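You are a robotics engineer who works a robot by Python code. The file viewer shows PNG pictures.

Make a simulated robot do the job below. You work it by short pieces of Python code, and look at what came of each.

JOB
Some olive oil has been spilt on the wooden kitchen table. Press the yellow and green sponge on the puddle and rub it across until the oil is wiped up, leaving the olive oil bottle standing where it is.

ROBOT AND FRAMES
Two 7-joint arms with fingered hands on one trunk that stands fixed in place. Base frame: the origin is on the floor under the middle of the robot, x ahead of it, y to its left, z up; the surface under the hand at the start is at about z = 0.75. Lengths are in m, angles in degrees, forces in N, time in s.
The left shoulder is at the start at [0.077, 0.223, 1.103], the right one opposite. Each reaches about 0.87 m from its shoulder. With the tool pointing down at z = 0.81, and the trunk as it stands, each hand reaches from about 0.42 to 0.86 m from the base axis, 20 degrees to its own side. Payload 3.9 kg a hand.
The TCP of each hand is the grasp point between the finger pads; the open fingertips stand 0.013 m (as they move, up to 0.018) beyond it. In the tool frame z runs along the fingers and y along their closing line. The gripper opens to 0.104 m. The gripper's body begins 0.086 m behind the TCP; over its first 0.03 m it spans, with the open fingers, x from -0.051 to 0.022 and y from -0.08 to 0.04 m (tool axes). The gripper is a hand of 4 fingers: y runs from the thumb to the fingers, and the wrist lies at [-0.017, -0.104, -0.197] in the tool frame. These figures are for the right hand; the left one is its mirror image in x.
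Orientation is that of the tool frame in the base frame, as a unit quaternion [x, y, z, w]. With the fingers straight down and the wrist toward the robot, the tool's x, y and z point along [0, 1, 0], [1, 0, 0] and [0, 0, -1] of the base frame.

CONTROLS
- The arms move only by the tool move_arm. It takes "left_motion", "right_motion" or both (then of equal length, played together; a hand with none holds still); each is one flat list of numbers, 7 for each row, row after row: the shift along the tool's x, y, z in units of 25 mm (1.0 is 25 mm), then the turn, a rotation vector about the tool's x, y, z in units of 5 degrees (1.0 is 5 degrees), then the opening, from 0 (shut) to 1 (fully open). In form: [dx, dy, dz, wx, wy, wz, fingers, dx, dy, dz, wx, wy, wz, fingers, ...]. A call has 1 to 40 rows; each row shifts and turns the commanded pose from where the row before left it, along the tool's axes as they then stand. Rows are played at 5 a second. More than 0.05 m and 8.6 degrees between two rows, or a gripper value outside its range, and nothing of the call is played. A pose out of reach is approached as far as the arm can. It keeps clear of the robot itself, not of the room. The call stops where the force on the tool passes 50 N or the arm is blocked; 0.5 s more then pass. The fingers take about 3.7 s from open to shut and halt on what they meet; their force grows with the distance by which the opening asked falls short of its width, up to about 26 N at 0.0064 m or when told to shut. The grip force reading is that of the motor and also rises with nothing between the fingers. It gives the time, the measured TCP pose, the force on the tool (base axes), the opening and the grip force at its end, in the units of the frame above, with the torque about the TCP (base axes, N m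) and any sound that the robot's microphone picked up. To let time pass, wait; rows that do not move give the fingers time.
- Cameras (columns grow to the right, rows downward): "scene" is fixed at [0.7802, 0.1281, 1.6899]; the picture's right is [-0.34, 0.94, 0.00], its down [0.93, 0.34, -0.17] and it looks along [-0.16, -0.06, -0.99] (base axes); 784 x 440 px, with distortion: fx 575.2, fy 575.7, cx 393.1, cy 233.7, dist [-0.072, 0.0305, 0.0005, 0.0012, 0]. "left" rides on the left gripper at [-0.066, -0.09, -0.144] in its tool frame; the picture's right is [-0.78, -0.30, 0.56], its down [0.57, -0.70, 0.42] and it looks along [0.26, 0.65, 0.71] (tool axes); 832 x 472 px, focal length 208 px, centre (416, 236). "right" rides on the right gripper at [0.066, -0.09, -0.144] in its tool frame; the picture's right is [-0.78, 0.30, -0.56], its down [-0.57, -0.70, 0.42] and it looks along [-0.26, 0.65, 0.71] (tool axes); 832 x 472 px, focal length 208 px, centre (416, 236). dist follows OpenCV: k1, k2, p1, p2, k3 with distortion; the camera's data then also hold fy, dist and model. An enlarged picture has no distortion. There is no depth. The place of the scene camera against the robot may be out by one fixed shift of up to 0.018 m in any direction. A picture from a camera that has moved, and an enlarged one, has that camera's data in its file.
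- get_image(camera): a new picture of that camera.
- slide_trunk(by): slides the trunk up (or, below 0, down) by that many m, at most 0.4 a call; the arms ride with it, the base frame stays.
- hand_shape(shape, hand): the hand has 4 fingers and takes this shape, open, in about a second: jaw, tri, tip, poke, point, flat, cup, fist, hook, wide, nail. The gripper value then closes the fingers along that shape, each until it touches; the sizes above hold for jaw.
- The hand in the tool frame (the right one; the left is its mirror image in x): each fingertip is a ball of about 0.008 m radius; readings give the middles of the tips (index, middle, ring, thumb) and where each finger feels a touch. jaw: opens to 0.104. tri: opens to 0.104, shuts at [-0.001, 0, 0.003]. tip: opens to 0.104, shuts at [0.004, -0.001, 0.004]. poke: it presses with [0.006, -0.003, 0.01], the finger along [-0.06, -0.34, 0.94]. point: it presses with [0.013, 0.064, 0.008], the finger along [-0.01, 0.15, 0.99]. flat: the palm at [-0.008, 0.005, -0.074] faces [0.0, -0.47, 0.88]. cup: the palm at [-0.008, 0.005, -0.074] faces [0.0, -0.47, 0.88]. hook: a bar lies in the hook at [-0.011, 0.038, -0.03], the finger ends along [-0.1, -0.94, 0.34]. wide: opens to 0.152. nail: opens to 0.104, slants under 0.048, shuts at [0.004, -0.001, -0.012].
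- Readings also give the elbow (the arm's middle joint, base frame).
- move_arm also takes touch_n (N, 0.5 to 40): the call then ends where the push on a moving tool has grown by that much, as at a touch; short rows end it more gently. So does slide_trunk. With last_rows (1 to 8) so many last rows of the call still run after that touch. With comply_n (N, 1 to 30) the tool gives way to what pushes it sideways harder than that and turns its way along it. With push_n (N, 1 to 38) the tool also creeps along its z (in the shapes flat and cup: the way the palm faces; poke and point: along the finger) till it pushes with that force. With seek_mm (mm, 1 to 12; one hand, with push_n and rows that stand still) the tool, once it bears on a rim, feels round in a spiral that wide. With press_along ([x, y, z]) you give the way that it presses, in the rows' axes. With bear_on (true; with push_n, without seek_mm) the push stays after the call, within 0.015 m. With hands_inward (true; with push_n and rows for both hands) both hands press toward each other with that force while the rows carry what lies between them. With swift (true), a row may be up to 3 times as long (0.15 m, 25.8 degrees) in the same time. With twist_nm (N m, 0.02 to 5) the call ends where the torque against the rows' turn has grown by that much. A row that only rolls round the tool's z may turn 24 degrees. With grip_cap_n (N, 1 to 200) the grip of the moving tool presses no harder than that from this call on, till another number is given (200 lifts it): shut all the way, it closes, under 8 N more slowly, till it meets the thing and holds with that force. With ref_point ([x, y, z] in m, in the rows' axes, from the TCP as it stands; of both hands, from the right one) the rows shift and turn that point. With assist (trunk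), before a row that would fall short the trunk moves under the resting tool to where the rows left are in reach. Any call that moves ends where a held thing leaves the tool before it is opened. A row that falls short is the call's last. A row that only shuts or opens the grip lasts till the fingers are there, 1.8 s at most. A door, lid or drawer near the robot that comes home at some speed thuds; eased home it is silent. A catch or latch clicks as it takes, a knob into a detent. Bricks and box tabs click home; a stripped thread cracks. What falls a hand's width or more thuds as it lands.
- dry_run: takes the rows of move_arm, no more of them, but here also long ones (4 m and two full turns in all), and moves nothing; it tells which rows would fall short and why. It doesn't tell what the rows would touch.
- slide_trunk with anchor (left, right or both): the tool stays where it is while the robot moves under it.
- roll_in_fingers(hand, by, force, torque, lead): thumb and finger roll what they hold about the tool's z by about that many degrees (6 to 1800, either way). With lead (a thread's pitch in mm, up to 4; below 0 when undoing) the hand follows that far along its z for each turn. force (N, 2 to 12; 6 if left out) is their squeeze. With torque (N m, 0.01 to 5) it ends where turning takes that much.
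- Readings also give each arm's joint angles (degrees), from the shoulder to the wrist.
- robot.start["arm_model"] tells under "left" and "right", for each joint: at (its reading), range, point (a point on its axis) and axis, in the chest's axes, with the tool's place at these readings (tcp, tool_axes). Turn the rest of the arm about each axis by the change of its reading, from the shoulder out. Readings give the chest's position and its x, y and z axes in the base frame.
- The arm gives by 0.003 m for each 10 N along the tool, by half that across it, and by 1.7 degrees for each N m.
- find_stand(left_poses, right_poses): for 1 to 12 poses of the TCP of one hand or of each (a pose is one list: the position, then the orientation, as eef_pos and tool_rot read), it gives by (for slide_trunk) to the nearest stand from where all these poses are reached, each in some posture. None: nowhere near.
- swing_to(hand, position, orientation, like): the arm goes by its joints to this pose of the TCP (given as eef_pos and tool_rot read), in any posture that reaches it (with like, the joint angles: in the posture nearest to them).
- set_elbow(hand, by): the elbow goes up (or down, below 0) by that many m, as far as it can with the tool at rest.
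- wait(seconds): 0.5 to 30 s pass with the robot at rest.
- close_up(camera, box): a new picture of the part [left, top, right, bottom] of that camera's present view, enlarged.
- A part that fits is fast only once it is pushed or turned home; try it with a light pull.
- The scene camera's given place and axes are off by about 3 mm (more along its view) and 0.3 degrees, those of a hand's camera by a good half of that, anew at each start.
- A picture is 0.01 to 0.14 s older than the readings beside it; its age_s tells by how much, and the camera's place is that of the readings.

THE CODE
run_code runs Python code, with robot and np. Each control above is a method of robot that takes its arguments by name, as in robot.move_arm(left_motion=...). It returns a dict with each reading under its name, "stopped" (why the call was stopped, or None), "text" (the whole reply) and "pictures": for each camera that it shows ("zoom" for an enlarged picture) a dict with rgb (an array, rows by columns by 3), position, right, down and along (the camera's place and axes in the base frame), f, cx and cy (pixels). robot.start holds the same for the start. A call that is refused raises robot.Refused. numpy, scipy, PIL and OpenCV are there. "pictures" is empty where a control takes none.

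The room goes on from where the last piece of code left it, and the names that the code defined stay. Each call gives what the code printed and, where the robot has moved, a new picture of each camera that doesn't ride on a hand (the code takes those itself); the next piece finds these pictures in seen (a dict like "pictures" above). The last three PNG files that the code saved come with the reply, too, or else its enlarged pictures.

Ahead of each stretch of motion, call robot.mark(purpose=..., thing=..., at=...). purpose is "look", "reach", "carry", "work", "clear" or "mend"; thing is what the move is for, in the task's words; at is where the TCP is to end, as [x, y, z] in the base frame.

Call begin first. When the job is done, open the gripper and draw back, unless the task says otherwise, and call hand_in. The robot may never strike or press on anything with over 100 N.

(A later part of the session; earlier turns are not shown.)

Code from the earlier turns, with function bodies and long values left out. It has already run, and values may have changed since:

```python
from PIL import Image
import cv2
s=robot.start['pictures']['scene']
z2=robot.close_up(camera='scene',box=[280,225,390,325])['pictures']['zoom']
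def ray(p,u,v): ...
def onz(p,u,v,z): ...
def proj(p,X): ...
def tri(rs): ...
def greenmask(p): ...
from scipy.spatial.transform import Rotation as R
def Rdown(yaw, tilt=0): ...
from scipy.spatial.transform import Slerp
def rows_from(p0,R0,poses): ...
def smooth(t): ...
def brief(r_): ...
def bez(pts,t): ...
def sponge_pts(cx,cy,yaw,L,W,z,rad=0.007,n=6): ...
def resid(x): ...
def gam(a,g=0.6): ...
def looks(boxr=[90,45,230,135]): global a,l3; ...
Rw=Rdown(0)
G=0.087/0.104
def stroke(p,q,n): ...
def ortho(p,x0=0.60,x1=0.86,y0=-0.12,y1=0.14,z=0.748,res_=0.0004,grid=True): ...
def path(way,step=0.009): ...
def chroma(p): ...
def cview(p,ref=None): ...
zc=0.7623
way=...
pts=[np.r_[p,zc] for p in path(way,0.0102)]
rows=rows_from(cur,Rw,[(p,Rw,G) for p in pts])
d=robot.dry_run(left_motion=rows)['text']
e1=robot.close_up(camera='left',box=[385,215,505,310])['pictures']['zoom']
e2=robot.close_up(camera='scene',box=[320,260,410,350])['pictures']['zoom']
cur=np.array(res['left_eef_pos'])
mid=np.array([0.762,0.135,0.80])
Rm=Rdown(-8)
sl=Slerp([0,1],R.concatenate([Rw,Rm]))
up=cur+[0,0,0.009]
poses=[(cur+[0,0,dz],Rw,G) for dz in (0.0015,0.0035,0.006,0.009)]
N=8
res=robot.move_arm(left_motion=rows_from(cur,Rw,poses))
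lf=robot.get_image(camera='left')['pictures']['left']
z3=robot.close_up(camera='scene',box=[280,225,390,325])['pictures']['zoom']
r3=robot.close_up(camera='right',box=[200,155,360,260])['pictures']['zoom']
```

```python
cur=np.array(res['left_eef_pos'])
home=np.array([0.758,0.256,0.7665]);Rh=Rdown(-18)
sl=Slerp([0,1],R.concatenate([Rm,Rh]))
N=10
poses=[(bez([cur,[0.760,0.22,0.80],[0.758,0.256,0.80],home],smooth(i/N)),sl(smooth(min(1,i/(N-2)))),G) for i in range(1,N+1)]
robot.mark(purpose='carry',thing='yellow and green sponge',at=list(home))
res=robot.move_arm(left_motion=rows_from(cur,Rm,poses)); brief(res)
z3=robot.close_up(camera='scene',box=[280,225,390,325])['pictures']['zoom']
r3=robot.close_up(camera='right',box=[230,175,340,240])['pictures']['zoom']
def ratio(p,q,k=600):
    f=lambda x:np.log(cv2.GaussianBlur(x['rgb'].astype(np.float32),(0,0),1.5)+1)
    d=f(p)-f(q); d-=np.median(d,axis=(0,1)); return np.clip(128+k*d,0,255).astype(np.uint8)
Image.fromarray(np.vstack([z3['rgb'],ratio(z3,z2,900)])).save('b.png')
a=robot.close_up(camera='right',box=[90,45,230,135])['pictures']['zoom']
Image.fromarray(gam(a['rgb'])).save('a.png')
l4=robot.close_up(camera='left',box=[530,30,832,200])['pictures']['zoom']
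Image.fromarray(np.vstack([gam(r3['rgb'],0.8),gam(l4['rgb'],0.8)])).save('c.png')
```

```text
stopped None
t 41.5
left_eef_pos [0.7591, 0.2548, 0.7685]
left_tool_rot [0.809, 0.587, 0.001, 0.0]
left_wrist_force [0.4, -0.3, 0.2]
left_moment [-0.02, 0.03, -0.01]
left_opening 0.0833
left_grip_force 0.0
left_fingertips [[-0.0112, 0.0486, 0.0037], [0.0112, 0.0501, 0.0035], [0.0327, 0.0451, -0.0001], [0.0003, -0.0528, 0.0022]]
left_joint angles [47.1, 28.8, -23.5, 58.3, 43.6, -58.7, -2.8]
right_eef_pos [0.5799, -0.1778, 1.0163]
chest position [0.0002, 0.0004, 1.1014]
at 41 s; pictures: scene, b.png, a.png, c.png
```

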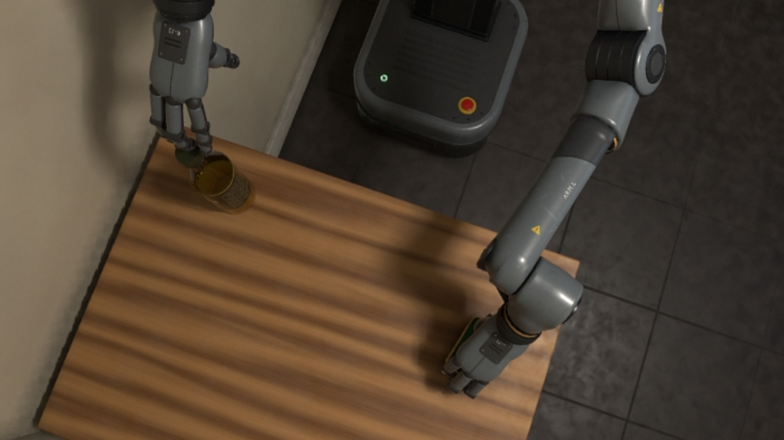

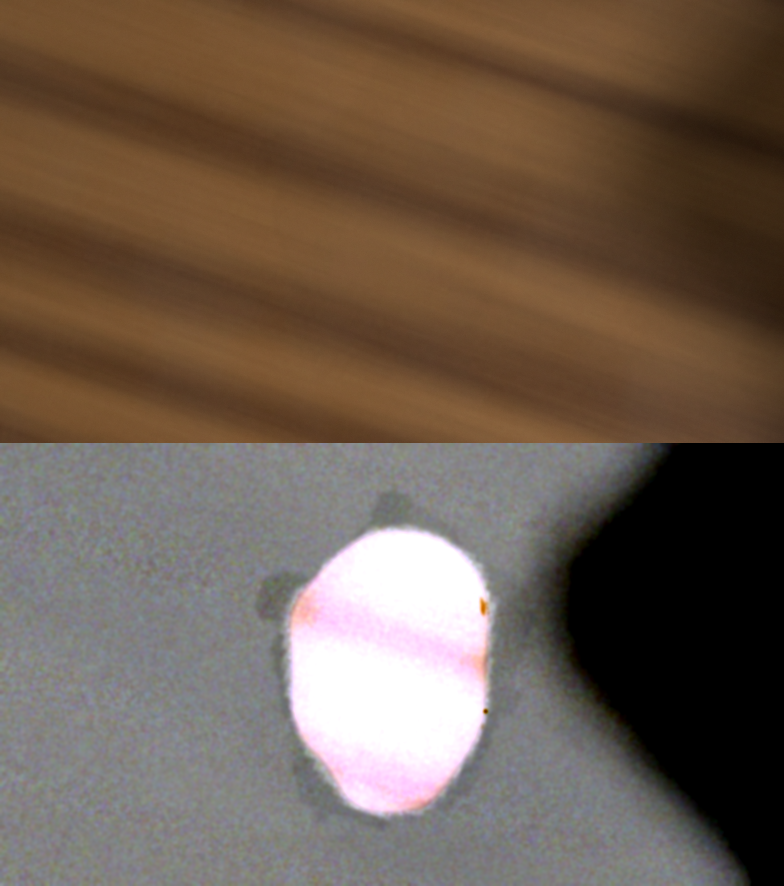

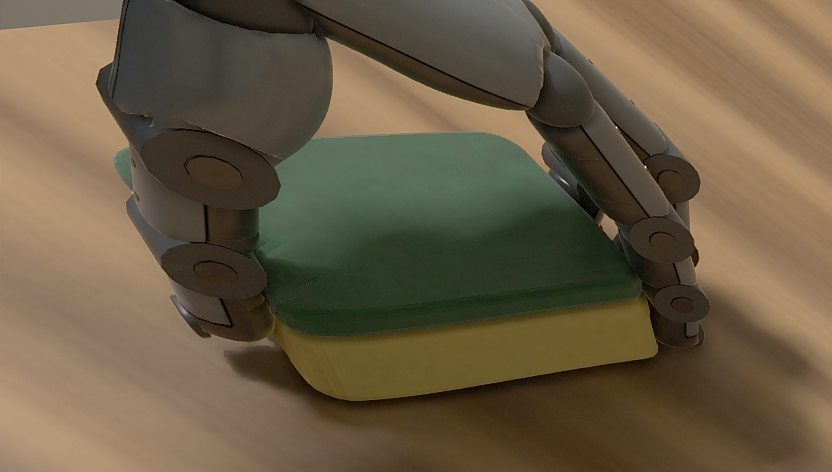

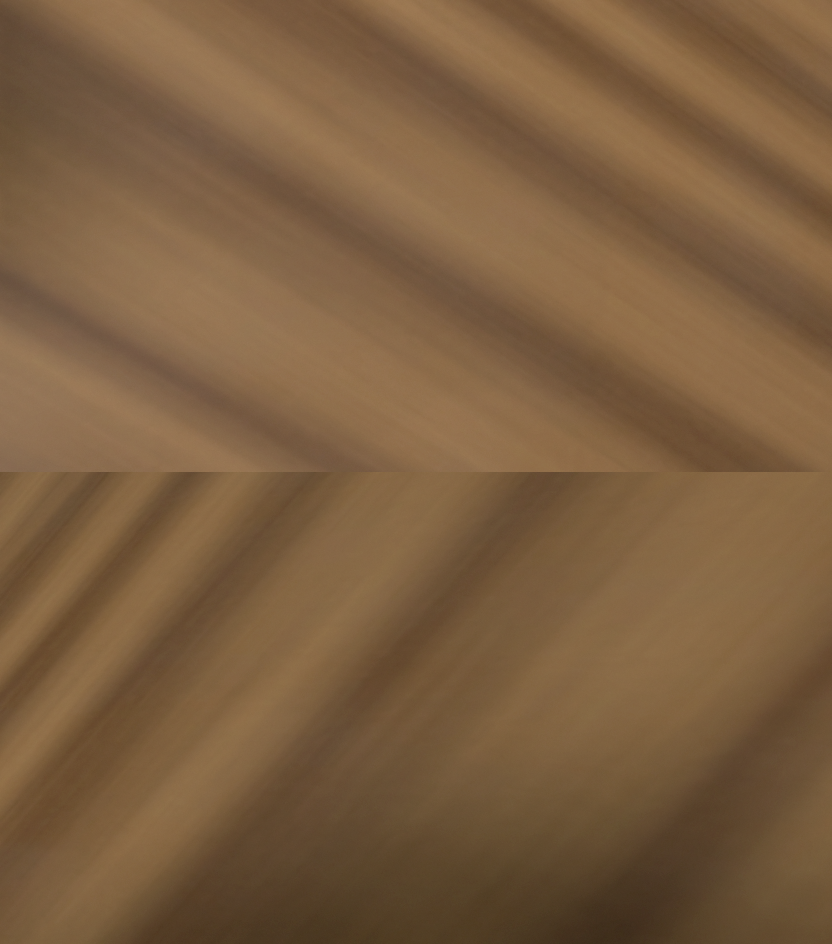

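```python
zs=[robot.close_up(camera='scene',box=[280,225,390,325])['pictures']['zoom']['rgb'].astype(np.float32) for _ in range(4)]
zn=np.mean(zs,0); zo=z2['rgb'].astype(np.float32)
def m(u,v,h=8): return np.log(zn[v-h:v+h,u-h:u+h].mean((0,1))/zo[v-h:v+h,u-h:u+h].mean((0,1)))
for n,(u,v) in dict(ref=(220,150),ref2=(340,50),ref3=(270,370),bulge=(272,155),top=(392,65),low=(310,345),pud=(390,150),pud2=(390,270)).items(): print(n,m(u,v))
# flatten grain: the grain runs along base y, so look at profiles in the top-down view
pz=dict(z3);pz['rgb']=np.clip(zn,0,255).astype(np.uint8)
o=ortho(pz,0.64,0.80,-0.10,0.10,grid=False,res_=0.0003).astype(np.float32)
lo=np.log(cv2.GaussianBlur(o,(0,0),2)+1)/0.7
hp=lo-cv2.GaussianBlur(lo,(0,0),sigmaX=60,sigmaY=0.1)
Image.fromarray(np.clip(128+hp*1200,0,255).astype(np.uint8)).save('a.png')
Image.fromarray(np.clip((zn-[60,40,20])*3,0,255).astype(np.uint8)).save('b.png')
```

```text
ref [-0.0065 -0.0022 -0.0018]
ref2 [0.002  0.0023 0.0023]
ref3 [-0.002  -0.0007 -0.003 ]
bulge [-0.0296 -0.0328 -0.0407]
top [-0.0222 -0.0227 -0.0238]
low [-0.0252 -0.0232 -0.0212]
pud [0.1883 0.147  0.2501]
pud2 [0.188  0.1478 0.2943]
at 41 s; pictures: a.png, b.png
```

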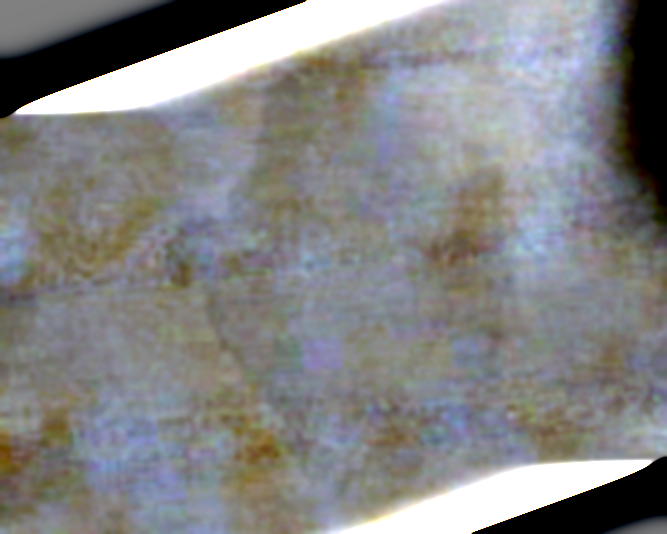

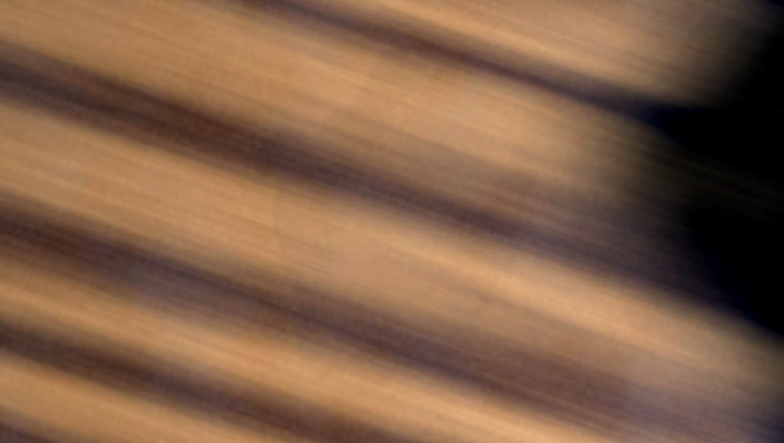

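```python
cur=np.array(res['left_eef_pos'])
end=np.array([0.64,0.275,0.93])
robot.mark(purpose='clear',thing='yellow and green sponge',at=list(end))
poses=[(cur+[0,0,-0.001],Rh,1.0)]*4
N=10
st=cur+[0,0,-0.001]
poses+=[(bez([st,st+[0,0,0.07],st+[0,0,0.13],end],smooth(i/N)),Rh,1.0) for i in range(1,N+1)]
res=robot.move_arm(left_motion=rows_from(cur,Rh,poses)); brief(res)
z5=robot.close_up(camera='scene',box=[420,300,530,400])['pictures']['zoom']
P=np.array([onz(z5,u,v,0.78)[:2] for u,v in greenmask(z5)]);print(cv2.minAreaRect((P*1000).astype(np.float32)))
s2=robot.get_image(camera='scene')['pictures']['scene']
Image.fromarray(ratio(s2,s,500)).save('a.png')
z3=robot.close_up(camera='scene',box=[160,130,530,400])['pictures']['zoom']
Image.fromarray(z3['rgb']).save('b.png')
Image.fromarray(robot.get_image(camera='right')['pictures']['right']['rgb']).save('c.png')
```

```text
stopped None
t 44.7
left_eef_pos [0.6383, 0.2758, 0.9307]
left_tool_rot [0.809, 0.587, 0.002, 0.001]
left_wrist_force [-1.0, -0.1, 0.4]
left_moment [0.01, -0.01, 0.01]
left_opening 0.0939
left_grip_force 0.0
left_fingertips [[-0.0122, 0.0586, 0.0023], [0.0109, 0.061, 0.0041], [0.0347, 0.0601, 0.001], [0.0003, -0.0601, 0.0012]]
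left_joint angles [33.4, 43.8, -9.8, 104.0, 48.6, -86.3, 11.1]
right_eef_pos [0.5799, -0.1778, 1.0163]
chest position [0.0002, 0.0003, 1.1013]
((761.8707275390625, 260.0074462890625), (63.37064743041992, 92.7895278930664), 74.66002655029297)
at 45 s; pictures: scene, a.png, b.png, c.png
```

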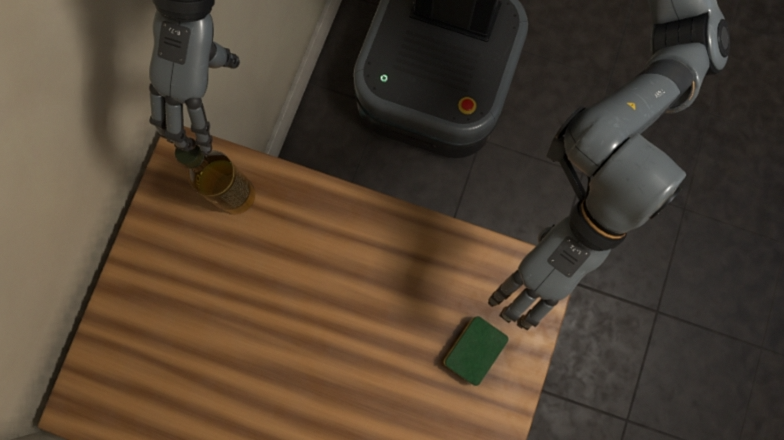

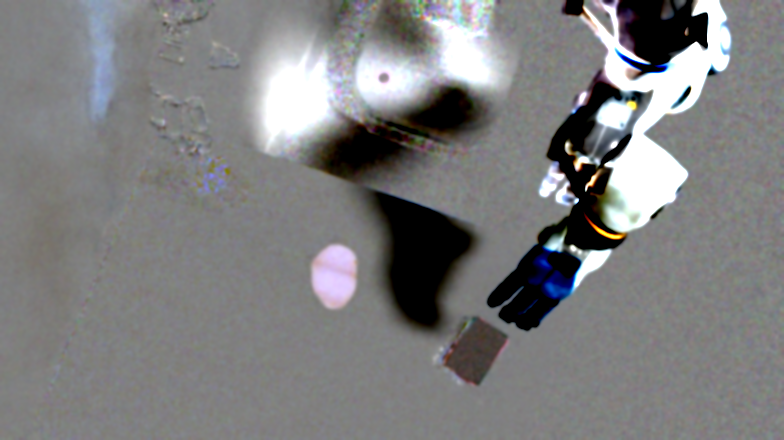

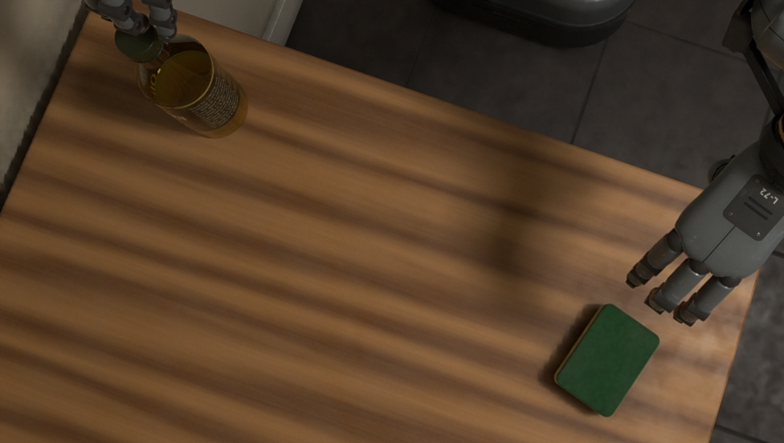

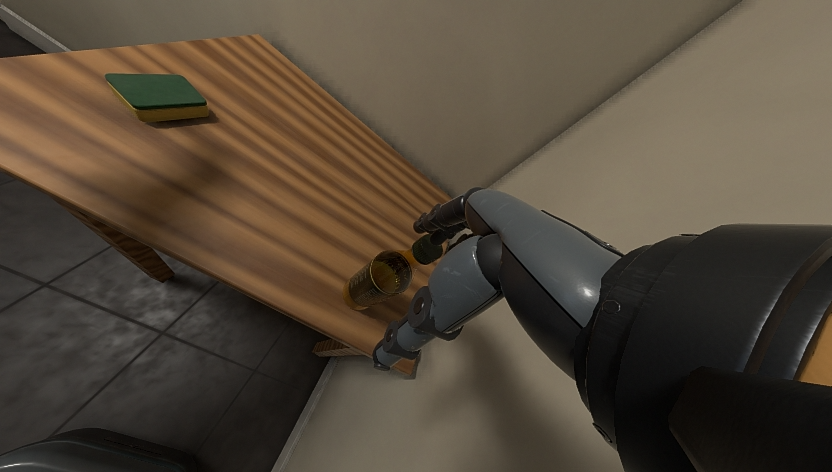

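Request:
hand_in()

```text
Handed in.
```

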